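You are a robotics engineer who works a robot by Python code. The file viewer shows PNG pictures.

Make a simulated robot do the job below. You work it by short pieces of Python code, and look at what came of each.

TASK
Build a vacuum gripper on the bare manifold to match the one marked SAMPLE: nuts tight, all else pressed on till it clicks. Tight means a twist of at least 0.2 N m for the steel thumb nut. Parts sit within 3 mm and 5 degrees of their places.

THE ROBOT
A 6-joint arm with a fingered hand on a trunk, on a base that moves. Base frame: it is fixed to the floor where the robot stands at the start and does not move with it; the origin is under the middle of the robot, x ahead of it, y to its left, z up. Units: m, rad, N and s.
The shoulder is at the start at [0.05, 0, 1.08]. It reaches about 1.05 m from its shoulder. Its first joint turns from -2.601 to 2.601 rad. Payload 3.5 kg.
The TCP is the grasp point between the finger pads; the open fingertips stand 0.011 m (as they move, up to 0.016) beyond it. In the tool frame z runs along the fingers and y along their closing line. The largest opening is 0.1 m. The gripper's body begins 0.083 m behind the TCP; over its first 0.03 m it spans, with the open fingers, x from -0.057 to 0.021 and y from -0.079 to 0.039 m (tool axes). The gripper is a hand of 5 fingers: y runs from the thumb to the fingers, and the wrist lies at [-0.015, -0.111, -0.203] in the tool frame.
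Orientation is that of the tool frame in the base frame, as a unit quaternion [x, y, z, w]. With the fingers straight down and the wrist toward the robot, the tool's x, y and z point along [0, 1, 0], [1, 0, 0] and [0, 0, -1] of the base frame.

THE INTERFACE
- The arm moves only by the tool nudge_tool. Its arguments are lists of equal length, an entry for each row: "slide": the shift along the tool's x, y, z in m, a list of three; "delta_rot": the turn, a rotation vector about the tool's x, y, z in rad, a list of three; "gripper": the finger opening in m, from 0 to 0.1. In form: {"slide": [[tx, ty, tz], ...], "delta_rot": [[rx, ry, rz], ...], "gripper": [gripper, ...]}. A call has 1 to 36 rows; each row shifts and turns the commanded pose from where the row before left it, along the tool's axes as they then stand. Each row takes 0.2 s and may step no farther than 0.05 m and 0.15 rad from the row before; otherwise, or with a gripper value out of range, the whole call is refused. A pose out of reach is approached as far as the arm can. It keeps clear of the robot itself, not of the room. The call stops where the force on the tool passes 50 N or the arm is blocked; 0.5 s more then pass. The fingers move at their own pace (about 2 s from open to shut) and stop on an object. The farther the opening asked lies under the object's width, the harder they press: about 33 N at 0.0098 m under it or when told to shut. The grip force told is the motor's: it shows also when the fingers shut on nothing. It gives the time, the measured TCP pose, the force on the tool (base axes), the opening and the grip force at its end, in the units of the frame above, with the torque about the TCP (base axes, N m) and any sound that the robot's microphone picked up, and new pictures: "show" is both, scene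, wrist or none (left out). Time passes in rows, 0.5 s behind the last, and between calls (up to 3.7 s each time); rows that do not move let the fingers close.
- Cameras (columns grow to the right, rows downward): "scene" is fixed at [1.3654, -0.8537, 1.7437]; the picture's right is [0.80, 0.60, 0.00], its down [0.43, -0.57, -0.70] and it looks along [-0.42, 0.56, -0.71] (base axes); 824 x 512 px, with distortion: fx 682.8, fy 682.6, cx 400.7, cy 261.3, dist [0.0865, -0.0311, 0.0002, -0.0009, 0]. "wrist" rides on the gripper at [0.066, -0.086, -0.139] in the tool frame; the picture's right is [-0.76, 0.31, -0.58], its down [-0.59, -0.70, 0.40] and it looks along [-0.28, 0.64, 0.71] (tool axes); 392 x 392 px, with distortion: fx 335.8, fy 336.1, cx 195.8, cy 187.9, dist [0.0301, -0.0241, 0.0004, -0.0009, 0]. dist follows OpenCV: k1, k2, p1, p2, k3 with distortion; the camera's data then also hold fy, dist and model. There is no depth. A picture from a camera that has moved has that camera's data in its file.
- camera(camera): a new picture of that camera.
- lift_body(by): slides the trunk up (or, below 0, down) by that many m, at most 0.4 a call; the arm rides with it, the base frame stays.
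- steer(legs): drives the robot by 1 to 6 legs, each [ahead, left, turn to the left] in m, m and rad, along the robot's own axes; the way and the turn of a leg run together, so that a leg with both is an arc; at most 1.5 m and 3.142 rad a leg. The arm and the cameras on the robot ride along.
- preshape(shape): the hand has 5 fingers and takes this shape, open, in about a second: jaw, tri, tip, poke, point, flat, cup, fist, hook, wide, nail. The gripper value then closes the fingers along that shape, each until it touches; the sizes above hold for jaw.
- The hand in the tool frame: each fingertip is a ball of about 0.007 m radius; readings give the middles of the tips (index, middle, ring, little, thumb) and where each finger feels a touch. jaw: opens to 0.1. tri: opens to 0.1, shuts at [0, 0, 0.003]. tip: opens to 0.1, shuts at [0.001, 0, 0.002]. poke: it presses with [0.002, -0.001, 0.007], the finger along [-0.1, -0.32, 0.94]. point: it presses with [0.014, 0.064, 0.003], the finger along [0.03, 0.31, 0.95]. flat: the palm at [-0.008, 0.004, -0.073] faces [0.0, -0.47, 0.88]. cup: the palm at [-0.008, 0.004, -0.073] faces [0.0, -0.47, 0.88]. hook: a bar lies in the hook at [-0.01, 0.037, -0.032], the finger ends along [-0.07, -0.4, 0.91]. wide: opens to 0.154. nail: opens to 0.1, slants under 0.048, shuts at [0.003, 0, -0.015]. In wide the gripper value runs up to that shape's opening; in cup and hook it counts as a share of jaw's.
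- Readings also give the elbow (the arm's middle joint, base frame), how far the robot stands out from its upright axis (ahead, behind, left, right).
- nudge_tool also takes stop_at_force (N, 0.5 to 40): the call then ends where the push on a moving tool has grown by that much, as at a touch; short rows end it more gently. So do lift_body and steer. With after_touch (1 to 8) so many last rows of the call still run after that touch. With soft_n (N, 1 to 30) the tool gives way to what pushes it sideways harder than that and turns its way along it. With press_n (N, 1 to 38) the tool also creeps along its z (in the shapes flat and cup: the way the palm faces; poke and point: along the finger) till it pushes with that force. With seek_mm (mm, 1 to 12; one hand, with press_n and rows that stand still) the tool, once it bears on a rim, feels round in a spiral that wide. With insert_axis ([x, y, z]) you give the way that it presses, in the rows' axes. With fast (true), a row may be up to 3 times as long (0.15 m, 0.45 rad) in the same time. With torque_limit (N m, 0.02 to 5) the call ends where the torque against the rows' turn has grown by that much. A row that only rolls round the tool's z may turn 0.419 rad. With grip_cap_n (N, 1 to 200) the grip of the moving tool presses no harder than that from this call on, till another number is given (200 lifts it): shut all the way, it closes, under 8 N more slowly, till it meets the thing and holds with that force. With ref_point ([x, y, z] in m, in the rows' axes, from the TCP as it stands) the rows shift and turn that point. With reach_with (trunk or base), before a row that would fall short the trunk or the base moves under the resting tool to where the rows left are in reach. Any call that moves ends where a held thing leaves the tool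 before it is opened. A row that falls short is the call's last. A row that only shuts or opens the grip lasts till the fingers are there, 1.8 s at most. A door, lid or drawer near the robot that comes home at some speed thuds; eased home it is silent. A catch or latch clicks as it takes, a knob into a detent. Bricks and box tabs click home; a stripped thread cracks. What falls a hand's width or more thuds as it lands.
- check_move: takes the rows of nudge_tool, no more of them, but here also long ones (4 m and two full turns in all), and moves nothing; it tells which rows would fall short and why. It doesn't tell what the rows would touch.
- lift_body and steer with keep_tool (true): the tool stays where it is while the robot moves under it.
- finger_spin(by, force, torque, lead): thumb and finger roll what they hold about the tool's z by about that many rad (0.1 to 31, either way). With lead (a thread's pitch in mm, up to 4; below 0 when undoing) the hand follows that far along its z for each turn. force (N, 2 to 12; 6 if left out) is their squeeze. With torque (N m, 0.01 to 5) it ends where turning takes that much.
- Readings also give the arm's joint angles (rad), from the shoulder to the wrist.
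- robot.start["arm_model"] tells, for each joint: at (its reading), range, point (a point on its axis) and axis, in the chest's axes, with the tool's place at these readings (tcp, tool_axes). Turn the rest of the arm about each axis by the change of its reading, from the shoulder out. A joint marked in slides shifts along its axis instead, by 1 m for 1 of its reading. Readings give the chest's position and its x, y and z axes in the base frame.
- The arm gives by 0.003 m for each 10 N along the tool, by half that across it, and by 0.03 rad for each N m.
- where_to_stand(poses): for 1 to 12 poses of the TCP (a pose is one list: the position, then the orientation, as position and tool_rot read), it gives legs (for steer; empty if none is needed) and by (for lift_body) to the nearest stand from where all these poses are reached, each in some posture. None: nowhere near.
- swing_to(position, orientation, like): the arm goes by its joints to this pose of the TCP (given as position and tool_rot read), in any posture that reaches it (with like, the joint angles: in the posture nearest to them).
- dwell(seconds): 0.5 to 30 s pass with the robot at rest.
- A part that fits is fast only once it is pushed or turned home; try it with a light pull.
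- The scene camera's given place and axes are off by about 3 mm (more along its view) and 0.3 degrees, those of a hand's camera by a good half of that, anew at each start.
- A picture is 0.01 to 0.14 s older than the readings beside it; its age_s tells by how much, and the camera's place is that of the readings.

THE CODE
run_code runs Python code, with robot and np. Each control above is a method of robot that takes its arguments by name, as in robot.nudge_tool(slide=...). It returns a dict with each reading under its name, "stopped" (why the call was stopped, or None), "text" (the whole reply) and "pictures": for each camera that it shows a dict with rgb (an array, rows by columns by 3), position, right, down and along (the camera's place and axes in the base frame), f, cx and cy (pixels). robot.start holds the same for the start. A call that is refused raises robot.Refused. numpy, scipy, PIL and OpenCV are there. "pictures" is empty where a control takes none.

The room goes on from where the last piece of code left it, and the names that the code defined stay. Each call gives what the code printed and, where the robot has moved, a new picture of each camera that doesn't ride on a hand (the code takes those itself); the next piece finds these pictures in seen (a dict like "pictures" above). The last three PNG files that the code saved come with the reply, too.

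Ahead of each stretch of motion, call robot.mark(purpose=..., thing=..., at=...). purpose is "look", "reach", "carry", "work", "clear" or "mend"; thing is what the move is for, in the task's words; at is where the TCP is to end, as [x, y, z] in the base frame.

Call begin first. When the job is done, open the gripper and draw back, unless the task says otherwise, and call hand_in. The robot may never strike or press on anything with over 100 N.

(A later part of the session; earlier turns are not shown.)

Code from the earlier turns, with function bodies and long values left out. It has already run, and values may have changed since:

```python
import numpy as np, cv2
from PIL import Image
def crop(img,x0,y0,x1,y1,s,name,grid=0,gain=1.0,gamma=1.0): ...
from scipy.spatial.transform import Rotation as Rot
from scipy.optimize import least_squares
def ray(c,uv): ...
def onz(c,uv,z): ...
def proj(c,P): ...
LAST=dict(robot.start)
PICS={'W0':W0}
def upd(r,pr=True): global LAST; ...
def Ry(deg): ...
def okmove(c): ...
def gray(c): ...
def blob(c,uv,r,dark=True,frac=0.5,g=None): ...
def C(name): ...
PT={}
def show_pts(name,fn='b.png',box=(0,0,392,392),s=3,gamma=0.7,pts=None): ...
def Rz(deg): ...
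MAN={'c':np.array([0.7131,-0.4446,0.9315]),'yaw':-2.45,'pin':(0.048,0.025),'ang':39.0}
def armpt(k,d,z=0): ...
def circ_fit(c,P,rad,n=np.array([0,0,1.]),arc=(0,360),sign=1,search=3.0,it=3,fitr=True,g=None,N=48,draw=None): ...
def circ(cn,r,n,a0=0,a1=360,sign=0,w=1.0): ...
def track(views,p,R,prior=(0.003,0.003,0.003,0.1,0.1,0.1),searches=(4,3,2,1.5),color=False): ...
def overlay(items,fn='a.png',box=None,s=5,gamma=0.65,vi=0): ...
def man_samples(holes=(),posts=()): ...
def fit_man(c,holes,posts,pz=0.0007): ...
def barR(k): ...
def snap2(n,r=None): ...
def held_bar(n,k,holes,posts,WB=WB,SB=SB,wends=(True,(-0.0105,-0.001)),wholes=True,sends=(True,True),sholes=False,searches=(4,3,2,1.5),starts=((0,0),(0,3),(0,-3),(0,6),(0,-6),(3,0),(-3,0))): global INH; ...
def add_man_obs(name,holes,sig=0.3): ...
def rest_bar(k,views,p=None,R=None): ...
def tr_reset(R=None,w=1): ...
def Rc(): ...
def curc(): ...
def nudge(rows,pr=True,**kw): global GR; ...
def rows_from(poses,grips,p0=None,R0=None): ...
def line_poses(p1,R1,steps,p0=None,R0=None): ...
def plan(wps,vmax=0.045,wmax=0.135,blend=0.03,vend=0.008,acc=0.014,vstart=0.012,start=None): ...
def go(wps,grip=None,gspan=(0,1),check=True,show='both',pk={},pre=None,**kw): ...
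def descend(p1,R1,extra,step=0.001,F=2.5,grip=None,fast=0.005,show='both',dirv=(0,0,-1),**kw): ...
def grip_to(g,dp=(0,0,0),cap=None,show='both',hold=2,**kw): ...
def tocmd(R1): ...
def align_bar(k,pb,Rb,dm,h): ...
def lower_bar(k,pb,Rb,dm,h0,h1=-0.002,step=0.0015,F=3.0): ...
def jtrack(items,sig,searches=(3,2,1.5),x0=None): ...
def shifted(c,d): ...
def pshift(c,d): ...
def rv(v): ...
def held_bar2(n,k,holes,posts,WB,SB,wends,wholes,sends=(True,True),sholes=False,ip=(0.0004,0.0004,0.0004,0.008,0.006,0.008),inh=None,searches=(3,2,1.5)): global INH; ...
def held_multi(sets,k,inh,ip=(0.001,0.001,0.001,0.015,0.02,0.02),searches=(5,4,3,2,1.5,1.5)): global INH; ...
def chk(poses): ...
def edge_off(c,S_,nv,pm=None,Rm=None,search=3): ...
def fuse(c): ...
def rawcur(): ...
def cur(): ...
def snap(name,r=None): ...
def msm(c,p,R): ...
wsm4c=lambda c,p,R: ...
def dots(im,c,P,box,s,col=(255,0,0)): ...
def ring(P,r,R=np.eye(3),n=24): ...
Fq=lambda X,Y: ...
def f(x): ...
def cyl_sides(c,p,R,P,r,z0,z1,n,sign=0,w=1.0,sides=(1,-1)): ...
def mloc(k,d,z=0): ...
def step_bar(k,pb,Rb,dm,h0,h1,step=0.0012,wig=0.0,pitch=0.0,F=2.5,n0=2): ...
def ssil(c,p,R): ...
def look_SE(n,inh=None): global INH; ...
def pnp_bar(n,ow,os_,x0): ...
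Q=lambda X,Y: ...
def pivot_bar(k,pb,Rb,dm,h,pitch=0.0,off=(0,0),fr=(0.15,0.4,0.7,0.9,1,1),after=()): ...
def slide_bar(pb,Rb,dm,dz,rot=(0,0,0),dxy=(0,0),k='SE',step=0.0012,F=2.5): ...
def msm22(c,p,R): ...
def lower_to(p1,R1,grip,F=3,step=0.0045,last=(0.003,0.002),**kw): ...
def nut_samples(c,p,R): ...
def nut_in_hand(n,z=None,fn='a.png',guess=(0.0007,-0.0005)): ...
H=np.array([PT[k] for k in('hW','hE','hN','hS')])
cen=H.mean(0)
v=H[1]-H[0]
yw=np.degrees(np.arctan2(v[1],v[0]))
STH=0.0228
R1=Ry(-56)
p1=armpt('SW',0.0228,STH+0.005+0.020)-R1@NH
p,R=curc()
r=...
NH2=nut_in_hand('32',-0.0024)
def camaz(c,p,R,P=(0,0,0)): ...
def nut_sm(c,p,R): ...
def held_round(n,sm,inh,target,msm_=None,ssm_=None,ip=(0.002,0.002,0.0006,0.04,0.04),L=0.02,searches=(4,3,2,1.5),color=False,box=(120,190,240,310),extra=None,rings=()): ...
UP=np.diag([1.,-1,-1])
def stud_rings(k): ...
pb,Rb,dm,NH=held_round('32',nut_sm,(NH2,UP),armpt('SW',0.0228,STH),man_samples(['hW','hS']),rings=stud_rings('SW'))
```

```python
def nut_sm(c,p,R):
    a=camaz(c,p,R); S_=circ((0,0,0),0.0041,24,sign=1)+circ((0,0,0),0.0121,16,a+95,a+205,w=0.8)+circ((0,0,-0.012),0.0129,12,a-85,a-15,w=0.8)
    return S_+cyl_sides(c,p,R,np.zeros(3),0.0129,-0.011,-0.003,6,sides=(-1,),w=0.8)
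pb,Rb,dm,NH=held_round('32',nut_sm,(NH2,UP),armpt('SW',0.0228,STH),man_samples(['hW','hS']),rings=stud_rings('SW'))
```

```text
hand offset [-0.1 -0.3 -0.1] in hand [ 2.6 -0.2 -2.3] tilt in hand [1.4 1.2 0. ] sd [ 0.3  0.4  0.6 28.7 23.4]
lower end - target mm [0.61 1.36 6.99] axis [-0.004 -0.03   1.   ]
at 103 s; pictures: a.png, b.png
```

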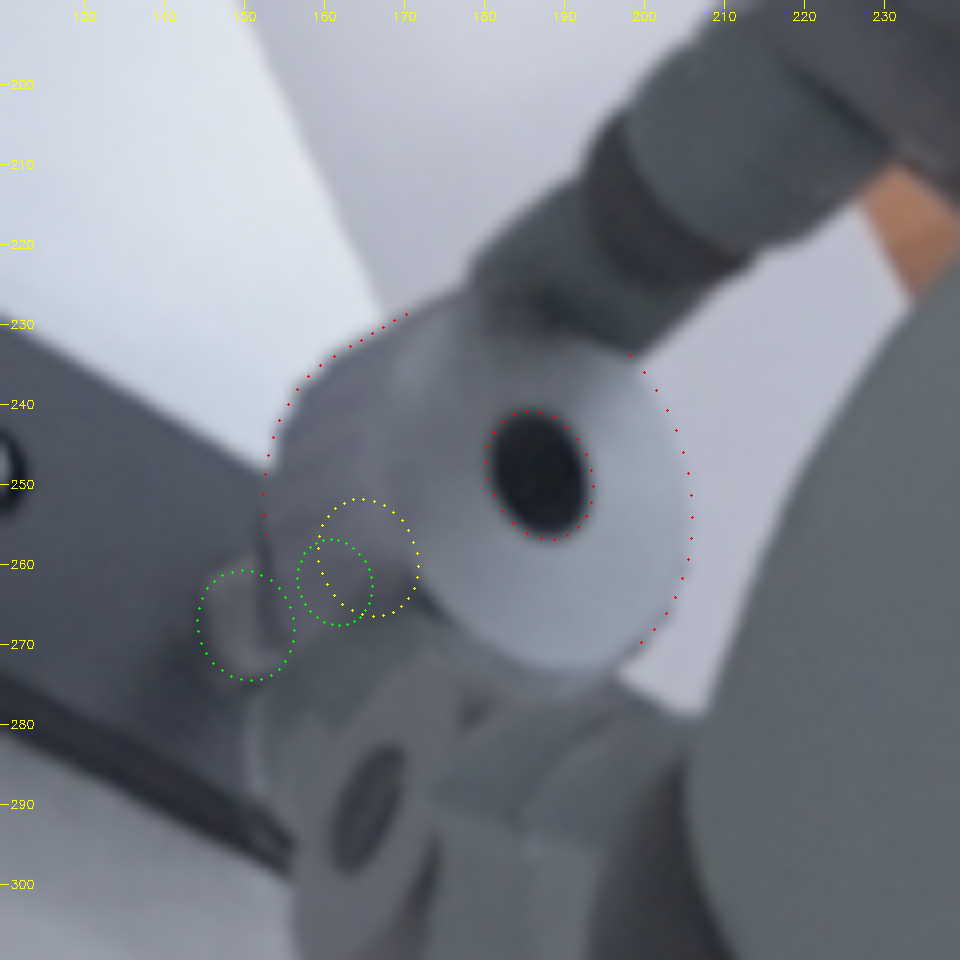

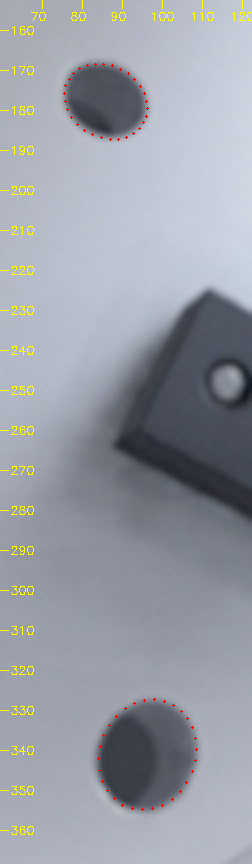

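```python
def set_down(pb,Rb,dm,target,L,above=0.0015,depth=0.008,step=0.001,F=3,level=0.0,bias=(0,0,0),**kw):
    p,R=cur(); Rc0=Rc(); low=pb+Rb@[0,0,-L]+dm; w=np.cross(Rb[:,2],[0,0,1])*level; R1=rv(w)@Rc0
    p1=np.array(target)+np.array(bias)+[0,0,above]+dm+rv(w)@(p-low)
    print('tcp z with the lower end at the target',round(p1[2]-above,4))
    return descend(p1,R1,depth+above,step=step,F=F,fast=0.002,**kw)
r=set_down(pb,Rb,dm,armpt('SW',0.0228,STH),0.02,bias=(0,0.0003,0))
snap2('33',r)
pb,Rb,dm,NH=held_round('33',nut_sm,NH,armpt('SW',0.0228,STH),man_samples(['hW','hS']),rings=stud_rings('SW'),ip=(0.002,0.002,0.0006,0.1,0.1))
```

```text
tcp z with the lower end at the target 0.9727
t 105.2 p [ 0.6442 -0.4836  0.9663] yaw -56.03 zaxis [ 0.0006 -0.0019 -1.    ] F [1.5, -1.1, 0.1] M [-0.05, 0.0, -0.01] open 0.0222 g 14.9 stopped stopped in row 11: the force on the tool changed by as much as was asked; the commanded pose now lies on the row's line, as far along as the tool got
    fingertips: [[0.0014, 0.0169, 0.0038], [-0.0081, -0.0155, -0.0487], [-0.0228, -0.0193, -0.0551], [-0.0326, -0.0165, -0.0614], [0.003, -0.0178, 0.0029]]
    touch: [[0.0012, 0.0132, 0.003], -, -, -, [0.0027, -0.0122, 0.0033]]
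    joint angles: [0.976, 1.496, 0.0, 0.038, -0.005, -0.848, 0.005]
    joints allow a turn about the tool's z of: [2.269, -2.269]
    stopped in row 11: the force on the tool changed by as much as was asked; the commanded pose now lies on the row's line, as far along as the tool got
hand offset [ 0.1 -0.1 -0.2] in hand [ 2.8 -0.2 -2.3] tilt in hand [0.9 0.2 0. ] sd [ 0.3  0.4  0.5 33.4 25.9]
lower end - target mm [ 0.17  0.61 -6.18] axis [ 0.005 -0.013  1.   ]
at 105 s; pictures: scene, a.png, b.png
```

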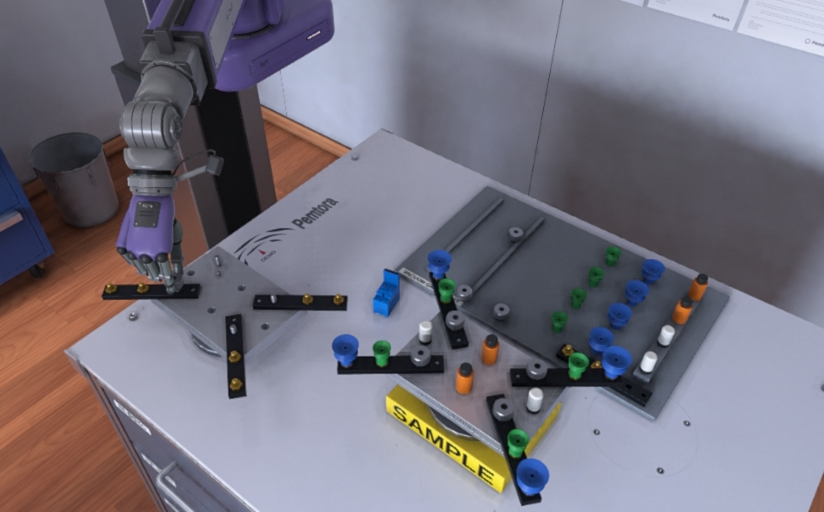

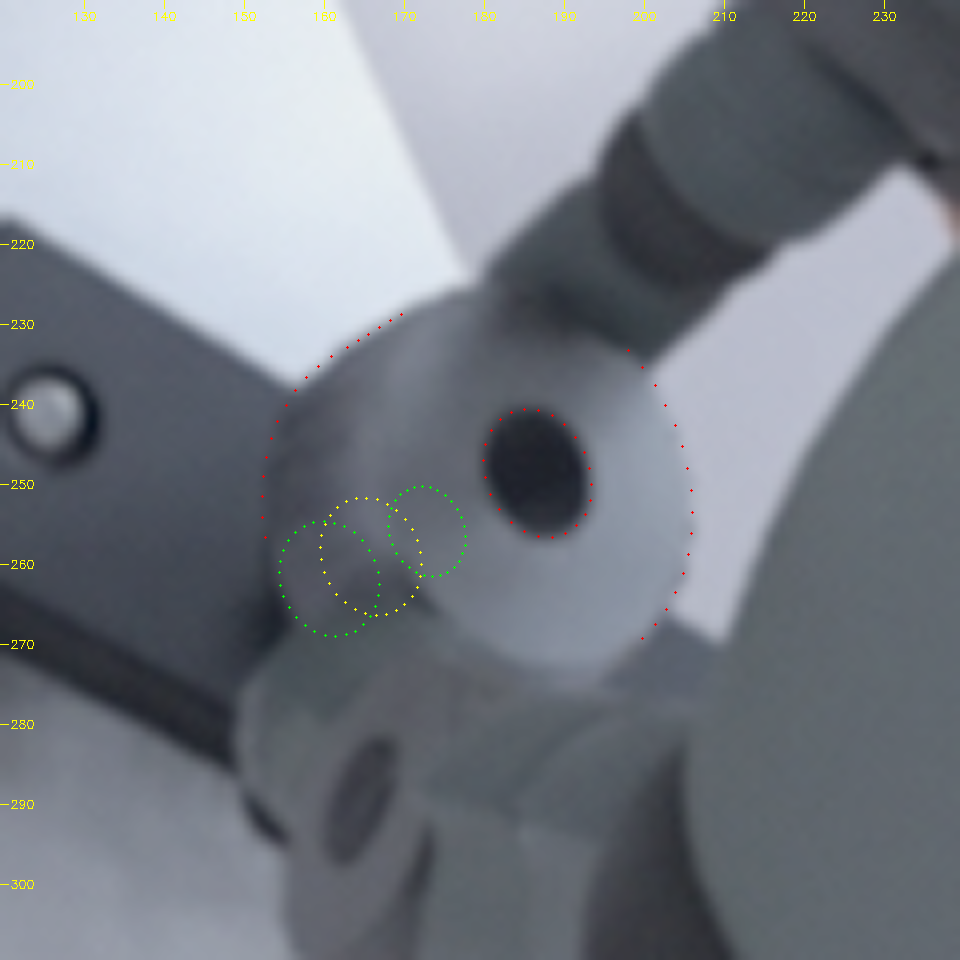

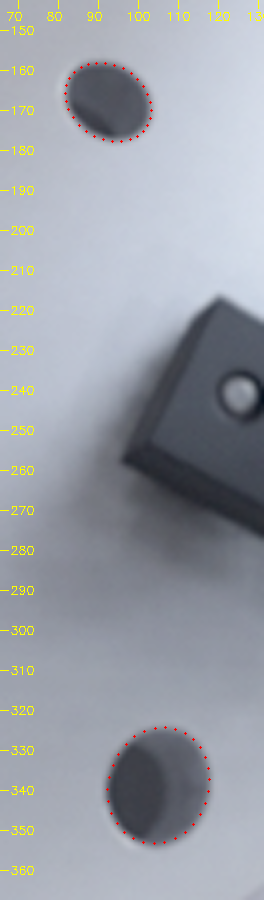

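```python
robot.mark(purpose='work',thing='steel thumb nut',at=[0.644,-0.4835,0.960])
p,R=curc()
r=nudge(rows_from([(p,R)]*3,[0]*3),press_n=3,show='both')
snap2('34',r)
def nut_h(n,k,holes,fn='a.png'):
    """height of the nut's top over the plate, from the hole seen on the stud's axis"""
    c=C(PICS['W'+n]); pm,Rm,im_=fit_man(c,holes,[],pz=0.0005); c=shifted(c,-(pm-MAN['c'])); best=None
    for h in np.arange(0.028,0.045,0.002):
        try: P,rad,e=circ_fit(c,armpt(k,0.0228,h),0.0041,search=2.5,it=3)
        except Exception: continue
        g=gray(c); u,v=proj(c,P)[0]; sc=e+abs(rad-0.0041)*1000+g[int(round(v)),int(round(u))]/100
        if best is None or sc<best[0]: best=(sc,P,rad,e)
    o,d=ray(c,proj(c,best[1])[0]); A=armpt(k,0.0228); t=((A-o)[:2]@d[:2])/(d[:2]@d[:2]); Q=o+d*t
    p,R=PICS['W'+n]['tcp']-(pm-MAN['c']),PICS['W'+n]['Rt']
    print('nut top over plate %.2f mm, off axis %.2f, r %.2f e %.2f'%((Q[2]-A[2])*1000,np.linalg.norm((Q-A)[:2])*1000,best[2]*1000,best[3]),'in tool',np.round(R.T@(Q-p)*1000,1))
    box=(100,180,250,320); im=crop(c['rgb'],*box,7,fn,10,gamma=0.6); dots(im,c,ring(Q,0.0041),box,7); dots(im,c,ring(Q,0.0121,n=40),box,7); Image.fromarray(im).save(fn)
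    return Q[2]-A[2],R.T@(Q-p)
nut_h('34','SW',['hW','hS'],'b.png')
r=upd(robot.finger_spin(by=6.28,force=6,lead=1.25,torque=0.25))
snap2('35'); nut_h('35','SW',['hW','hS']);
```

```text
t 106.1 p [ 0.6445 -0.4836  0.9659] yaw -56.03 zaxis [ 0.0006 -0.0019 -1.    ] F [2.7, 2.2, 2.2] M [-0.02, -0.02, 0.02] open 0.0218 g 15.1 stopped None
    mean force: [2.18, 0.86, 1.18]
    fingertips: [[0.001, 0.0165, 0.0037], [-0.0081, -0.0155, -0.0487], [-0.0228, -0.0193, -0.0551], [-0.0326, -0.0165, -0.0614], [0.0021, -0.0185, 0.0038]]
    touch: [[0.0015, 0.0129, 0.0036], -, -, -, [0.0018, -0.0127, 0.0031]]
    joint angles: [0.976, 1.494, 0.0, 0.038, -0.005, -0.846, 0.005]
    joints allow a turn about the tool's z of: [2.269, -2.269]
nut top over plate 35.92 mm, off axis 0.34, r 4.11 e 0.10 in tool [ 2.5 -0.1 -2.6]
t 126.6 p [ 0.643  -0.484   0.9621] yaw -56.03 zaxis [ 0.  0. -1.] F [0.6, 0.9, -0.3] M [0.01, -0.02, 0.0] open 0.024 g 0.1 stopped None
    fingertips: [[0.0089, 0.0202, 0.0037], [-0.0096, -0.0133, -0.037], [-0.0239, -0.0174, -0.044], [-0.0332, -0.0172, -0.0542], [-0.0073, -0.0205, 0.0034]]
    joint angles: [0.976, 1.491, 0.0, 0.038, -0.005, -0.843, 0.005]
    fingers rolled: 6.336
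    strokes: 10
nut top over plate 34.26 mm, off axis 0.38, r 4.10 e 0.10 in tool [ 3.6 -0.3 -3.5]
at 127 s; pictures: scene, b.png, a.png
```

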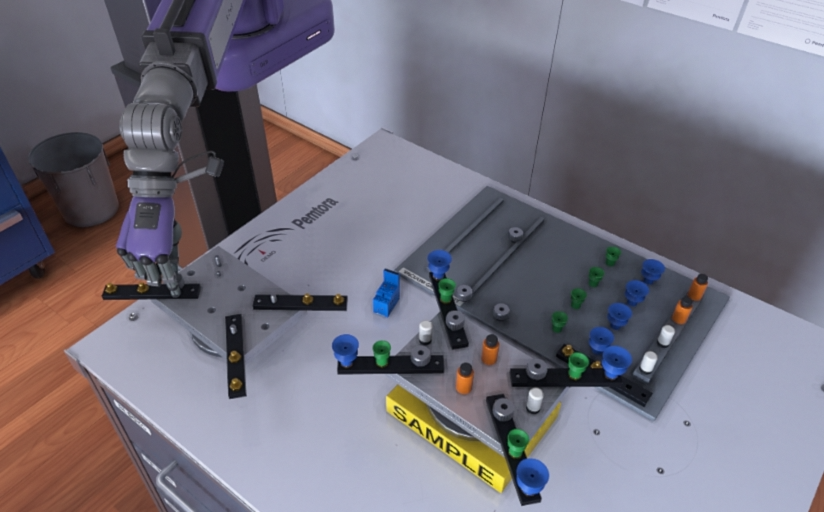

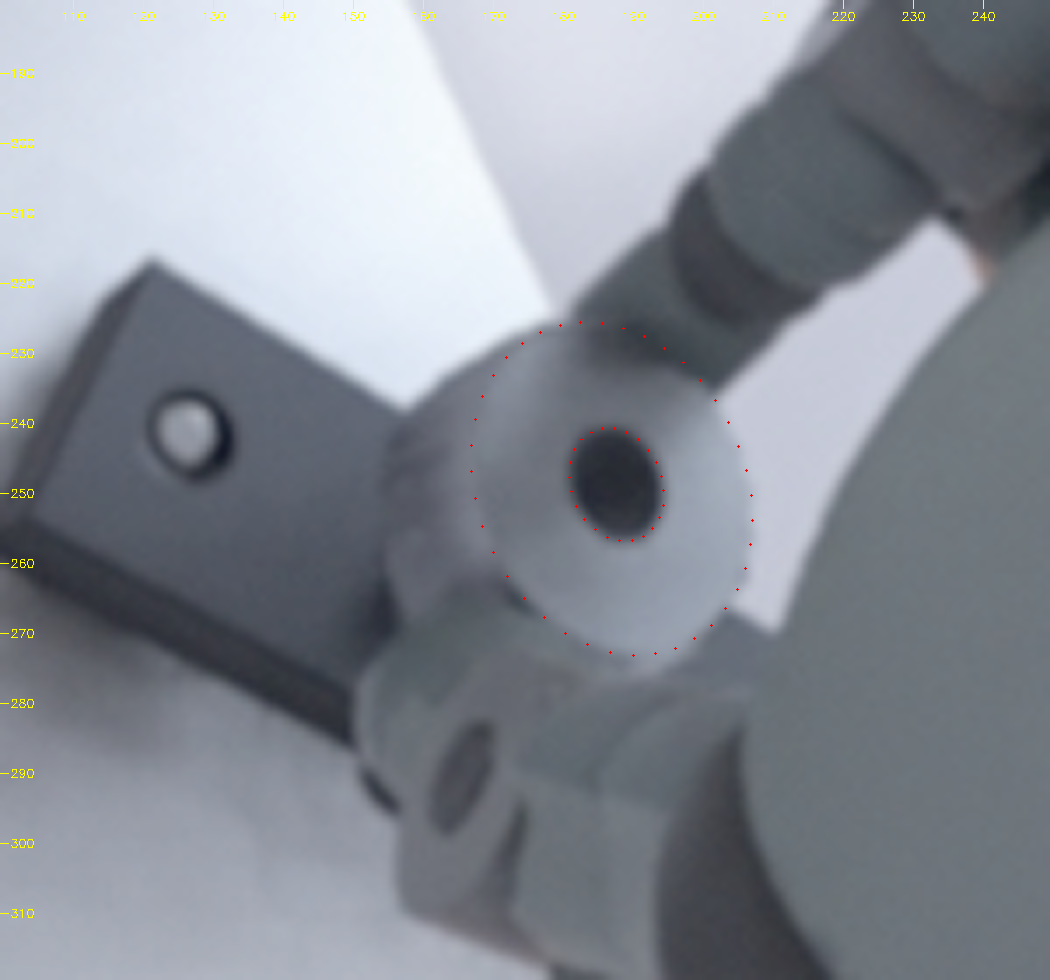

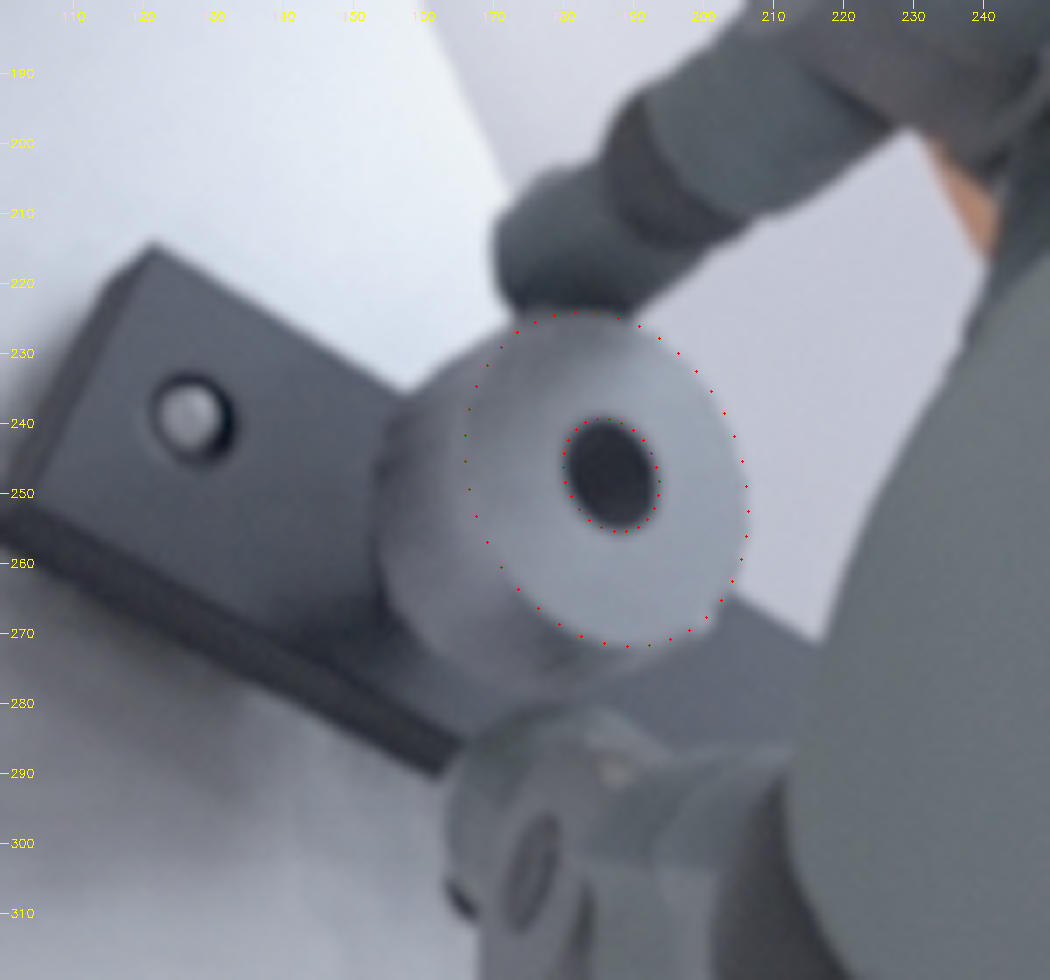

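```python
GR=0.0245
p,R=curc(); print(LAST['text'])
rows=rows_from([(p+R@[0.0028,-0.0002,0],R)],[0.026]); print(rows)
r=nudge(rows,show='none')
r=upd(robot.finger_spin(by=20,force=6,lead=1.4,torque=0.3)); print(r['text'])
snap2('36'); nut_h('36','SW',['hW','hS']);
```

```text
clock: 126.6
position: [0.643, -0.484, 0.9621]
tool_rot: [0.956, 0.292, 0.0, 0.0]
ft_force: [0.6, 0.9, -0.3]
moment: [0.01, -0.02, 0.0]
opening: 0.024
grasp_force: 0.1
shape: tip
fingertips: [[0.0089, 0.0202, 0.0037], [-0.0096, -0.0133, -0.037], [-0.0239, -0.0174, -0.044], [-0.0332, -0.0172, -0.0542], [-0.0073, -0.0205, 0.0034]]
joint angles: [0.976, 1.491, 0.0, 0.038, -0.005, -0.843, 0.005]
elbow: [0.5136, -0.3152, 1.1737]
trunk travel left (down, up): [-0.704, 0.006]
robot x, y, heading: [0.2308, 0.0273, -0.003]
stands out: [0.454, 0.342, 0.31, 0.566]
chest position: [0.2299, 0.029, 1.208]
chest axes: [[1.0, -0.0002, -0.0001], [0.0002, 1.0, 0.0004], [0.0001, -0.0004, 1.0]]
fingers rolled: 6.336
strokes: 10
{'slide': [[0.002800000000000042, -0.0001999999999999716, 4.1908480034053636e-17]], 'delta_rot': [[0.0, 0.0, 0.0]], 'gripper': [0.026]}
t 127.2 p [ 0.6448 -0.4806  0.9644] yaw -56.03 zaxis [ 0.0006 -0.0019 -1.    ] F [-0.1, 0.6, -0.5] M [0.01, 0.01, 0.0] open 0.0243 g 0.0 stopped None
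    fingertips: [[0.0002, 0.0193, 0.004], [-0.0088, -0.0127, -0.0331], [-0.0237, -0.0166, -0.0416], [-0.0334, -0.0159, -0.0492], [-0.0002, -0.0213, 0.0026]]
    joint angles: [0.97, 1.491, 0.0, 0.038, -0.01, -0.843, 0.012]
    joints allow a turn about the tool's z of: [2.269, -2.443]
t 198.6 p [ 0.6558 -0.4748  0.9596] yaw -37.54 zaxis [ 0.0081  0.0107 -0.9999] F [4.9, 6.4, -0.3] M [0.01, -0.02, -0.01] open 0.0002 g 9.2 stopped the grip shut on nothing
    mean force: [0.0, 2.6, 0.14]
    fingertips: [[0.0031, 0.0038, 0.0013], [-0.0077, -0.0168, -0.0469], [-0.0237, -0.0182, -0.0532], [-0.0318, -0.0166, -0.0619], [0.0048, -0.007, 0.0022]]
    touch: [[0.0, 0.001, 0.0007], -, -, -, [0.0001, -0.0046, 0.0023]]
    joint angles: [1.021, 1.485, 0.0, 0.052, 0.291, -0.895, -0.476]
    fingers rolled: 17.069
    strokes: 23
    stopped: the grip shut on nothing
clock: 198.6
position: [0.6558, -0.4748, 0.9596]
tool_rot: [0.897, 0.442, 0.006, -0.003]
ft_force: [4.9, 6.4, -0.3]
mean force: [0.0, 2.6, 0.14]
moment: [0.01, -0.02, -0.01]
opening: 0.0002
grasp_force: 9.2
shape: tip
fingertips: [[0.0031, 0.0038, 0.0013], [-0.0077, -0.0168, -0.0469], [-0.0237, -0.0182, -0.0532], [-0.0318, -0.0166, -0.0619], [0.0048, -0.007, 0.0022]]
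touch: [[0.0, 0.001, 0.0007], -, -, -, [0.0001, -0.0046, 0.0023]]
joint angles: [1.021, 1.485, 0.0, 0.052, 0.291, -0.895, -0.476]
elbow: [0.5069, -0.3371, 1.171]
trunk travel left (down, up): [-0.704, 0.006]
robot x, y, heading: [0.2309, 0.0273, -0.003]
stands out: [0.469, 0.342, 0.31, 0.57]
chest position: [0.2298, 0.0292, 1.2083]
chest axes: [[1.0, 0.0002, -0.0005], [-0.0002, 1.0, -0.0001], [0.0005, 0.0001, 1.0]]
fingers rolled: 17.069
strokes: 23
stopped: the grip shut on nothing
nut top over plate 30.74 mm, off axis 0.75, r 4.06 e 0.23 in tool [-12.8  -5.8  -3. ]
at 199 s; pictures: scene, a.png
```

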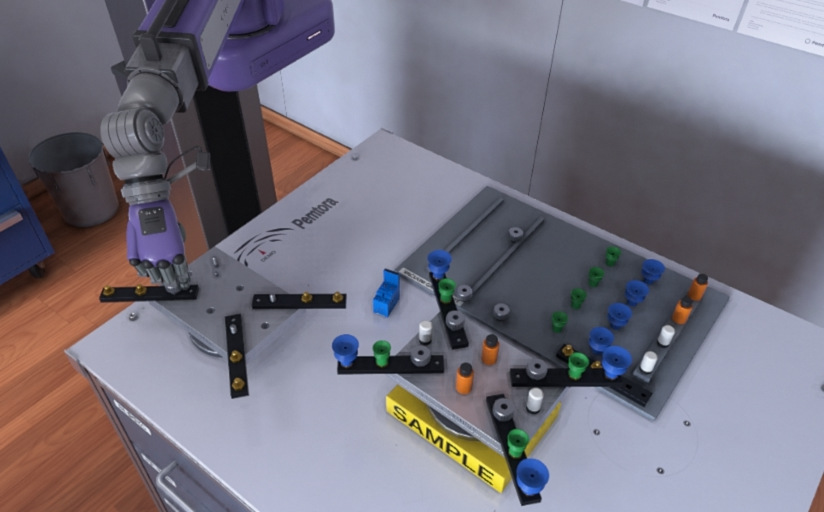

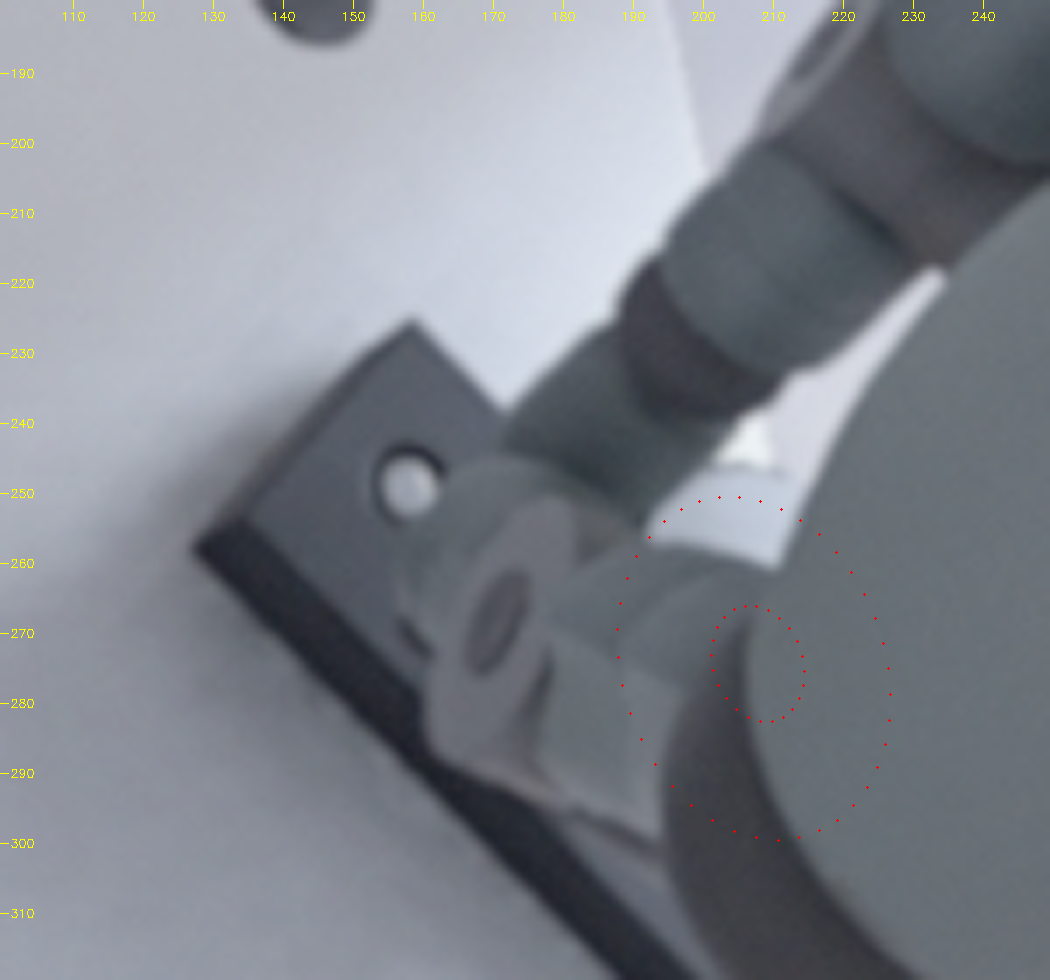

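```python
HP={'hW':(-0.0878,0),'hE':(0.0878,0),'hN':(0,0.03),'hS':(0,-0.03)}
def hole(k): return MAN['c']+Rz(MAN['yaw'])@[*HP[k],0]
def man_from_scene(n,ks=('hW','hN','hS','hE'),setit=True):
    c=C('S'+n); c0=C('S0'); P=[];Q=[]
    for k in ks:
        uv=blob(PICS['S'+n],proj(c,hole(k))[0],6.5); uv=blob(PICS['S'+n],uv,6.5); P.append(onz(c,uv,MAN['c'][2])[:2]); Q.append(HP[k])
    P=np.array(P);Q=np.array(Q)
    s=least_squares(lambda x:(Q@Rz(x[2])[:2,:2].T+x[:2]-P).ravel()*1000,[*MAN['c'][:2],MAN['yaw']],x_scale=[1e-3,1e-3,1])
    print('manifold',s.x,'moved',np.round((s.x[:2]-MAN['c'][:2])*1000,1),round(s.x[2]-MAN['yaw'],2),'res',np.round(s.fun,1))
    if setit: MAN['c']=np.array([*s.x[:2],MAN['c'][2]]); MAN['yaw']=s.x[2]
man_from_scene('35',setit=False); man_from_scene('36',('hN','hS','hE'))
crop(PICS['S36']['rgb'],90,235,320,405,6,'a.png',10,gamma=0.8); crop(PICS['W36']['rgb'],0,0,392,392,3,'b.png',20,gamma=0.7)
p,R=cur(); print(R.T@(armpt('SW',0.0228,0.03)-p)*1000)
```

```text
manifold [ 0.7138 -0.4452 -2.6737] moved [ 0.1 -0.3] -0.12 res [ 0.1 -0.2 -0.1  0.2  0.   0.2 -0.1 -0.2]
manifold [ 0.7124 -0.4468 -0.8731] moved [-1.3 -1.9] 1.68 res [-0.2  0.   0.3  0.1 -0.1 -0.1]
[-15.1516  -1.3989  -2.2759]
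at 199 s; pictures: a.png, b.png
```

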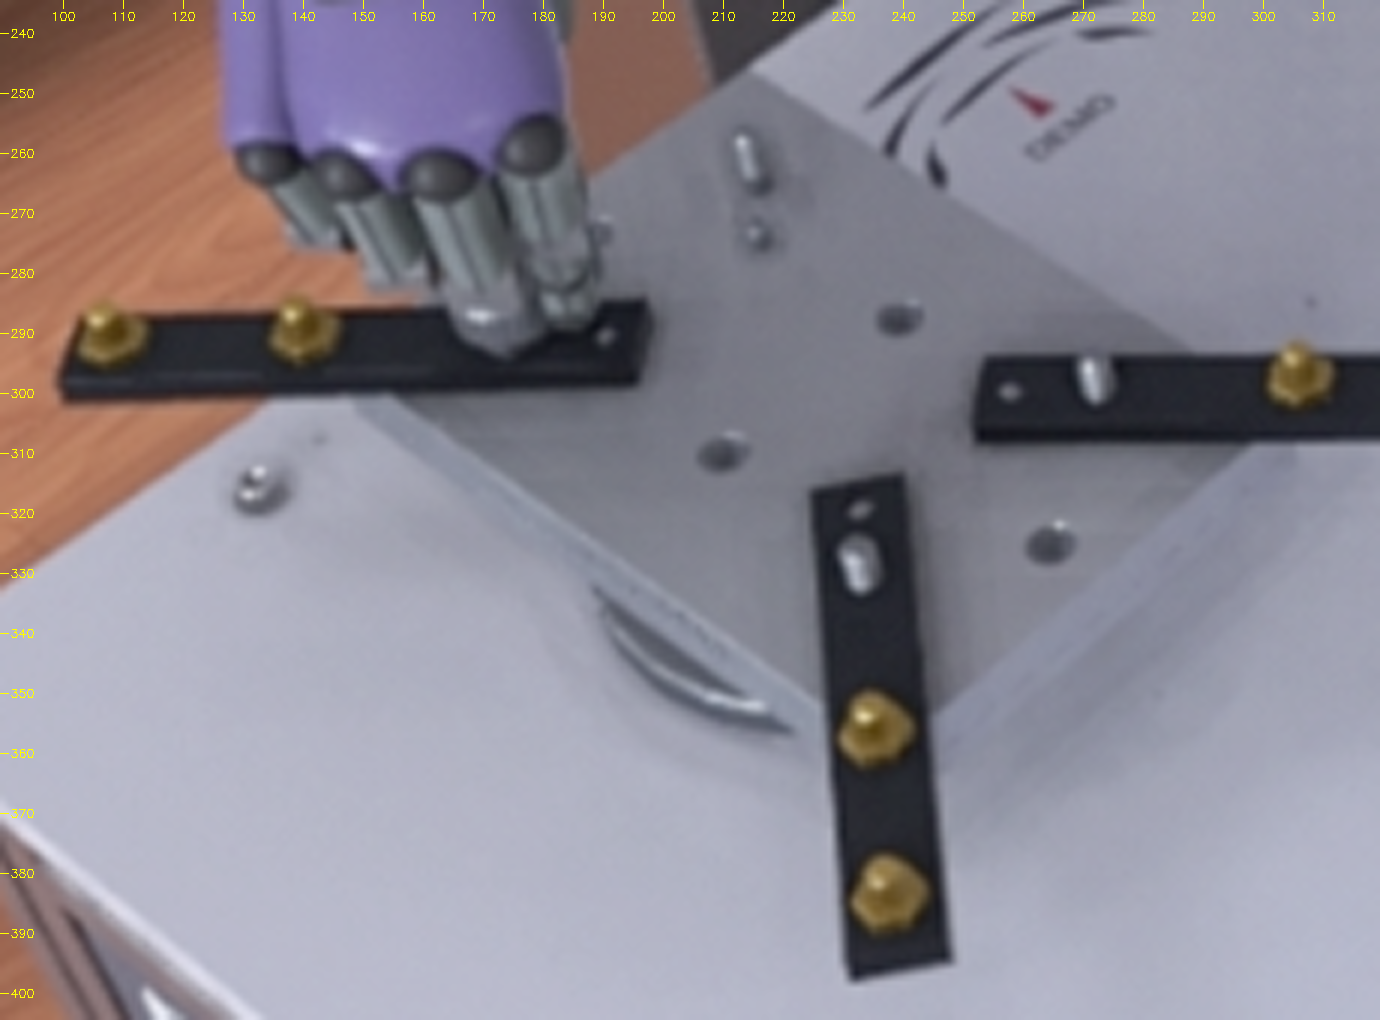

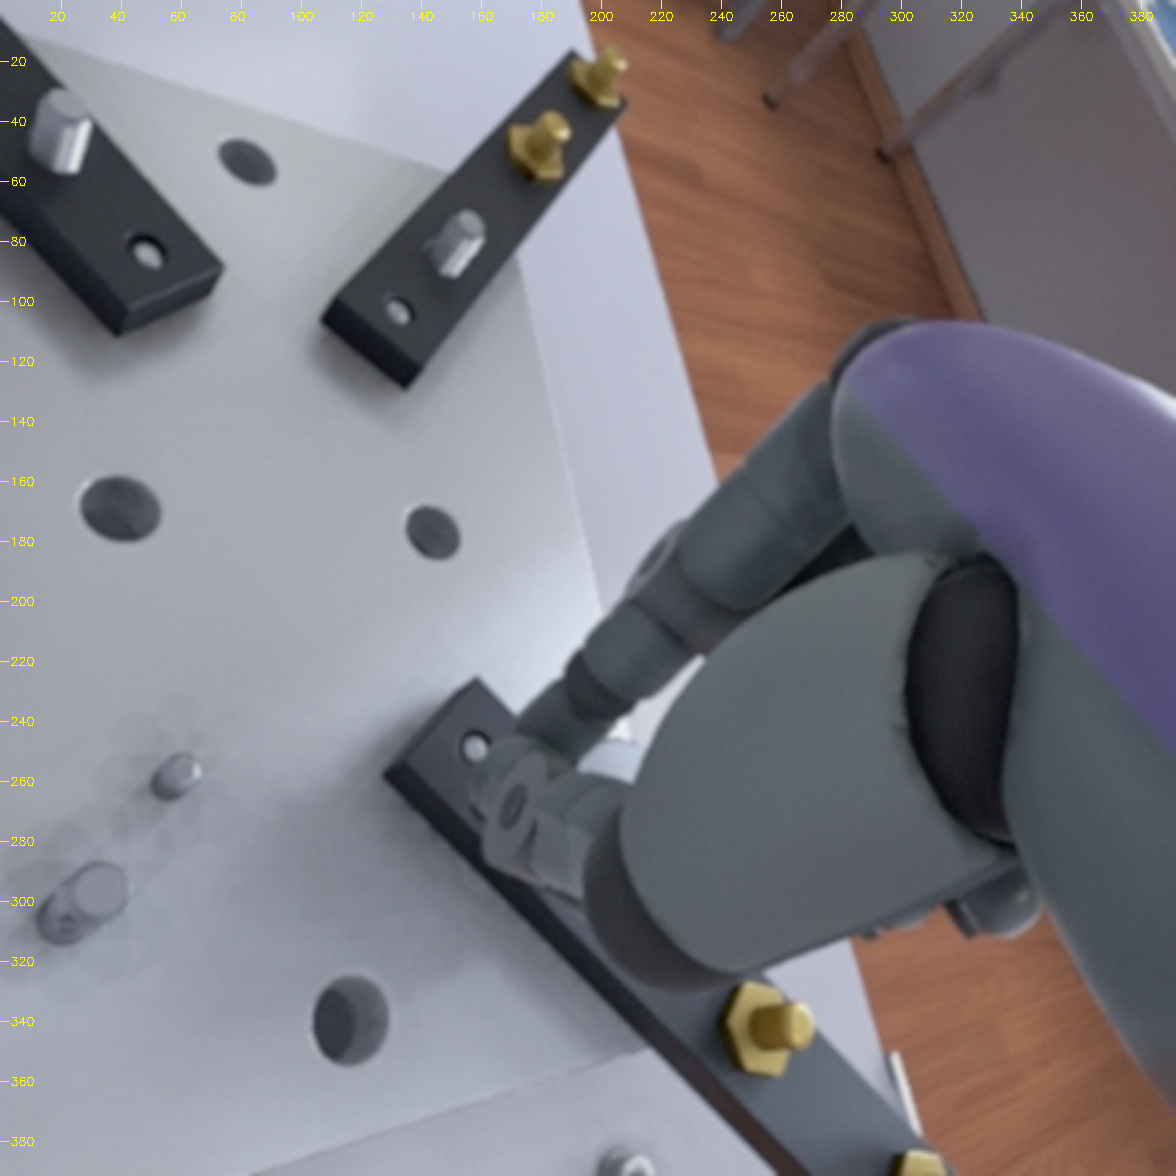

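```python
tr_reset(); GR=0.0
robot.mark(purpose='mend',thing='steel thumb nut',at=list(armpt('SW',0.0228,0.0275)))
p,R=curc(); q=p+R@[0.003,0,0]
r=nudge(rows_from([(p+R@[0.002,0,0],R),(q,R),(q,R)],[0.0,0.004,0.037]),show='both')
snap2('37',r); man_from_scene('37',('hN','hS','hE'))
def man_from_wrist(n,holes,setit=True,extra=None):
    c=C(PICS['W'+n]); sm=man_samples(holes); sm2=(lambda c,p,R:sm(c,p,R)+extra(c,p,R)) if extra else sm
    pm,Rm,im_=track([(c,sm2)],MAN['c'],Rz(MAN['yaw']),prior=(0.002,0.002,0.0004,0.0005,0.0005,0.01)); y=np.degrees(np.arctan2(Rm[1,0],Rm[0,0]))
    print('wrist: manifold off by',np.round((pm-MAN['c'])*1000,1),round(y-MAN['yaw'],2),'rms %.2f'%im_['rms']); return pm,y
pm,y=man_from_wrist('37',['hW','hN','hS','hE'])
dm=pm+Rz(y)@mloc('SW',0.0228)-armpt('SW',0.0228); MAN['yaw']=y; print(dm)
Rn=Rc(); p1=armpt('SW',0.0228,0.0275)+dm-Rn@[0.0008,-0.0004,0]
r=go([(p1,Rn)],pk=dict(vstart=0.004,vend=0.003,acc=0.003))
snap2('38',r); h,nt=nut_h('38','SW',['hW','hS','hN','hE'])
```

```text
t 200.3 p [ 0.6576 -0.4767  0.961 ] yaw -37.69 zaxis [ 0.0063  0.0053 -1.    ] F [-0.1, 0.2, 0.6] M [0.03, 0.02, 0.02] open 0.0317 g 0.0 stopped None
    fingertips: [[-0.0001, 0.0256, 0.0041], [-0.0077, -0.012, -0.0324], [-0.0237, -0.0169, -0.0414], [-0.0328, -0.0163, -0.0492], [0.0004, -0.0273, 0.003]]
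    joint angles: [1.018, 1.487, 0.0, 0.052, 0.286, -0.894, -0.471]
    joints allow a turn about the tool's z of: [2.618, -2.094]
manifold [ 0.7124 -0.4469 -0.9141] moved [-0.1 -0. ] -0.04 res [-0.2  0.   0.3  0.1 -0.1 -0.2]
wrist: manifold off by [-0.1  0.9  0.7] -0.04 rms 0.19
[-0.0001  0.0009  0.0007]
t 201.5 p [ 0.6459 -0.4858  0.959 ] yaw -37.54 zaxis [ 0.0063  0.0053 -1.    ] F [-0.7, 0.4, 1.0] M [0.02, 0.02, -0.02] open 0.0316 g 0.0 stopped None
    fingertips: [[-0.0001, 0.0256, 0.0041], [-0.0077, -0.012, -0.0324], [-0.0237, -0.0169, -0.0414], [-0.0328, -0.0163, -0.0492], [-0.0004, -0.0261, 0.0035]]
    joint angles: [1.047, 1.485, 0.0, 0.054, 0.307, -0.901, -0.508]
    joints allow a turn about the tool's z of: [2.618, -2.094]
nut top over plate 31.00 mm, off axis 0.37, r 4.11 e 0.11 in tool [ 1.5  0.2 -3.5]
at 202 s; pictures: scene, a.png
```

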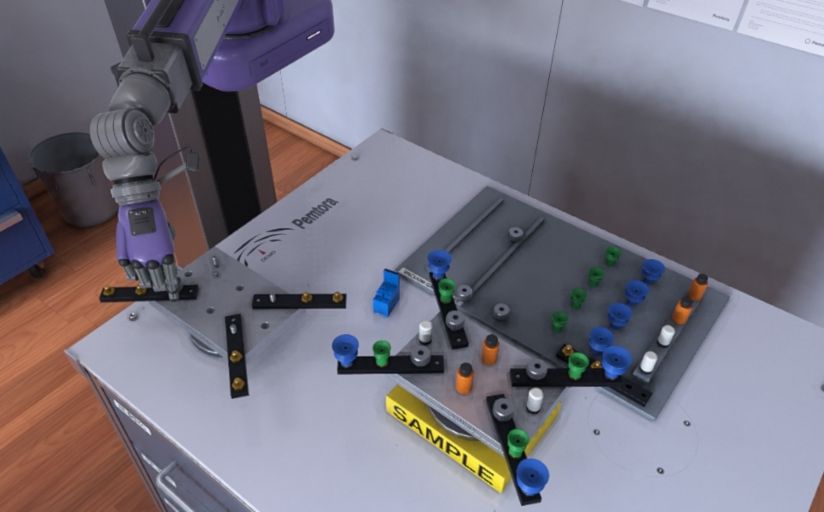

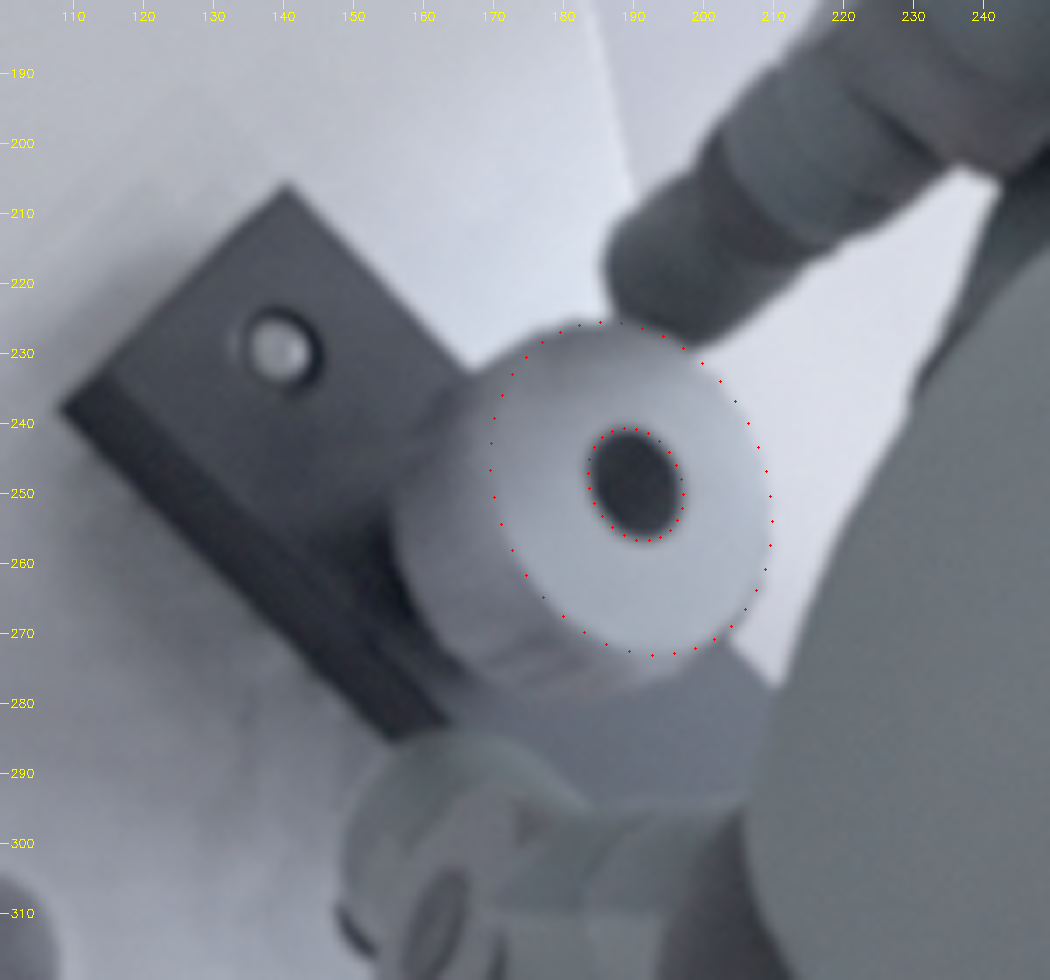

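```python
robot.mark(purpose='work',thing='steel thumb nut',at=list(armpt('SW',0.0228,0.0275)))
p,R=cur()
r=grip_to(0.0,R@[0.0007,0.0005,0],cap=24,hold=5)
def twist(ang,step=0.04,tl=0.26,ref=(0.0008,-0.0003,0),**kw):
    n=int(np.ceil(abs(ang)/step-1e-6)); ax=Rc().T@[0,0,-1.]
    rows=dict(slide=[[0,0,0]]*n,delta_rot=[[float(v) for v in ax*ang/n]]*n,gripper=[GR]*n)
    c=robot.check_move(**rows)
    if not okmove(c): print('NOT MOVED',c['text']); return
    if tl: kw['torque_limit']=tl
    return nudge(rows,ref_point=list(map(float,ref)),show='both',**kw)
r=twist(1.2)
print(r['text'])
snap2('39',r); man_from_scene('39',('hN','hS','hE'),False); crop(PICS['W39']['rgb'],0,0,392,392,3,'b.png',20,gamma=0.7);
```

```text
t 204.2 p [ 0.6463 -0.4857  0.9589] yaw -37.64 zaxis [ 0.0081  0.0062 -0.9999] F [-1.3, 1.6, -0.7] M [0.01, -0.05, 0.0] open 0.0219 g 23.5 stopped None
    mean force: [-1.55, 1.2, 0.04]
    fingertips: [[0.0008, 0.0169, 0.003], [-0.0082, -0.0159, -0.0481], [-0.0233, -0.0199, -0.0548], [-0.0323, -0.0174, -0.0617], [-0.0003, -0.0174, 0.0018]]
    touch: [[0.0014, 0.0135, 0.0032], -, -, -, [0.0006, -0.0138, 0.0024]]
    joint angles: [1.045, 1.485, 0.0, 0.054, 0.307, -0.899, -0.506]
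    joints allow a turn about the tool's z of: [2.618, -2.094]
t 208.0 p [ 0.6454 -0.4858  0.9591] yaw -60.68 zaxis [ 0.0146 -0.0003 -0.9999] F [-0.5, 1.1, 1.1] M [0.0, 0.01, 0.3] open 0.0209 g 23.9 stopped stopped in row 11: the torque grew by the amount asked; the commanded pose is now the measured one
    fingertips: [[0.0, 0.0169, 0.0027], [-0.0084, -0.0149, -0.0487], [-0.0233, -0.0199, -0.0548], [-0.0326, -0.0168, -0.063], [-0.0015, -0.017, 0.0023]]
    touch: [[0.0007, 0.0133, 0.0031], -, -, -, [-0.0003, -0.0121, 0.002]]
    joint angles: [0.963, 1.48, 0.0, 0.038, -0.066, -0.827, 0.127]
    joints allow a turn about the tool's z of: [2.269, -2.443]
    stopped in row 11: the torque grew by the amount asked; the commanded pose is now the measured one
orientation off the commanded by 0.03798697959547723
clock: 208.0
position: [0.6454, -0.4858, 0.9591]
tool_rot: [0.967, 0.253, 0.007, 0.002]
ft_force: [-0.5, 1.1, 1.1]
moment: [0.0, 0.01, 0.3]
opening: 0.0209
grasp_force: 23.9
shape: tip
fingertips: [[0.0, 0.0169, 0.0027], [-0.0084, -0.0149, -0.0487], [-0.0233, -0.0199, -0.0548], [-0.0326, -0.0168, -0.063], [-0.0015, -0.017, 0.0023]]
touch: [[0.0007, 0.0133, 0.0031], -, -, -, [-0.0003, -0.0121, 0.002]]
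joint angles: [0.963, 1.48, 0.0, 0.038, -0.066, -0.827, 0.127]
elbow: [0.5173, -0.3155, 1.1734]
joints allow a turn about the tool's z of: [2.269, -2.443]
trunk travel left (down, up): [-0.704, 0.006]
robot x, y, heading: [0.2308, 0.0273, -0.003]
stands out: [0.453, 0.342, 0.31, 0.566]
chest position: [0.2304, 0.029, 1.2083]
chest axes: [[1.0, -0.0002, 0.0], [0.0002, 1.0, 0.0003], [0.0, -0.0003, 1.0]]
stopped in row 11: the torque grew by the amount asked; the commanded pose is now the measured one
manifold [ 0.7124 -0.4469 -0.9022] moved [0. 0.] 0.06 res [-0.1  0.1  0.2  0.1 -0.1 -0.1]
at 208 s; pictures: scene, b.png
```

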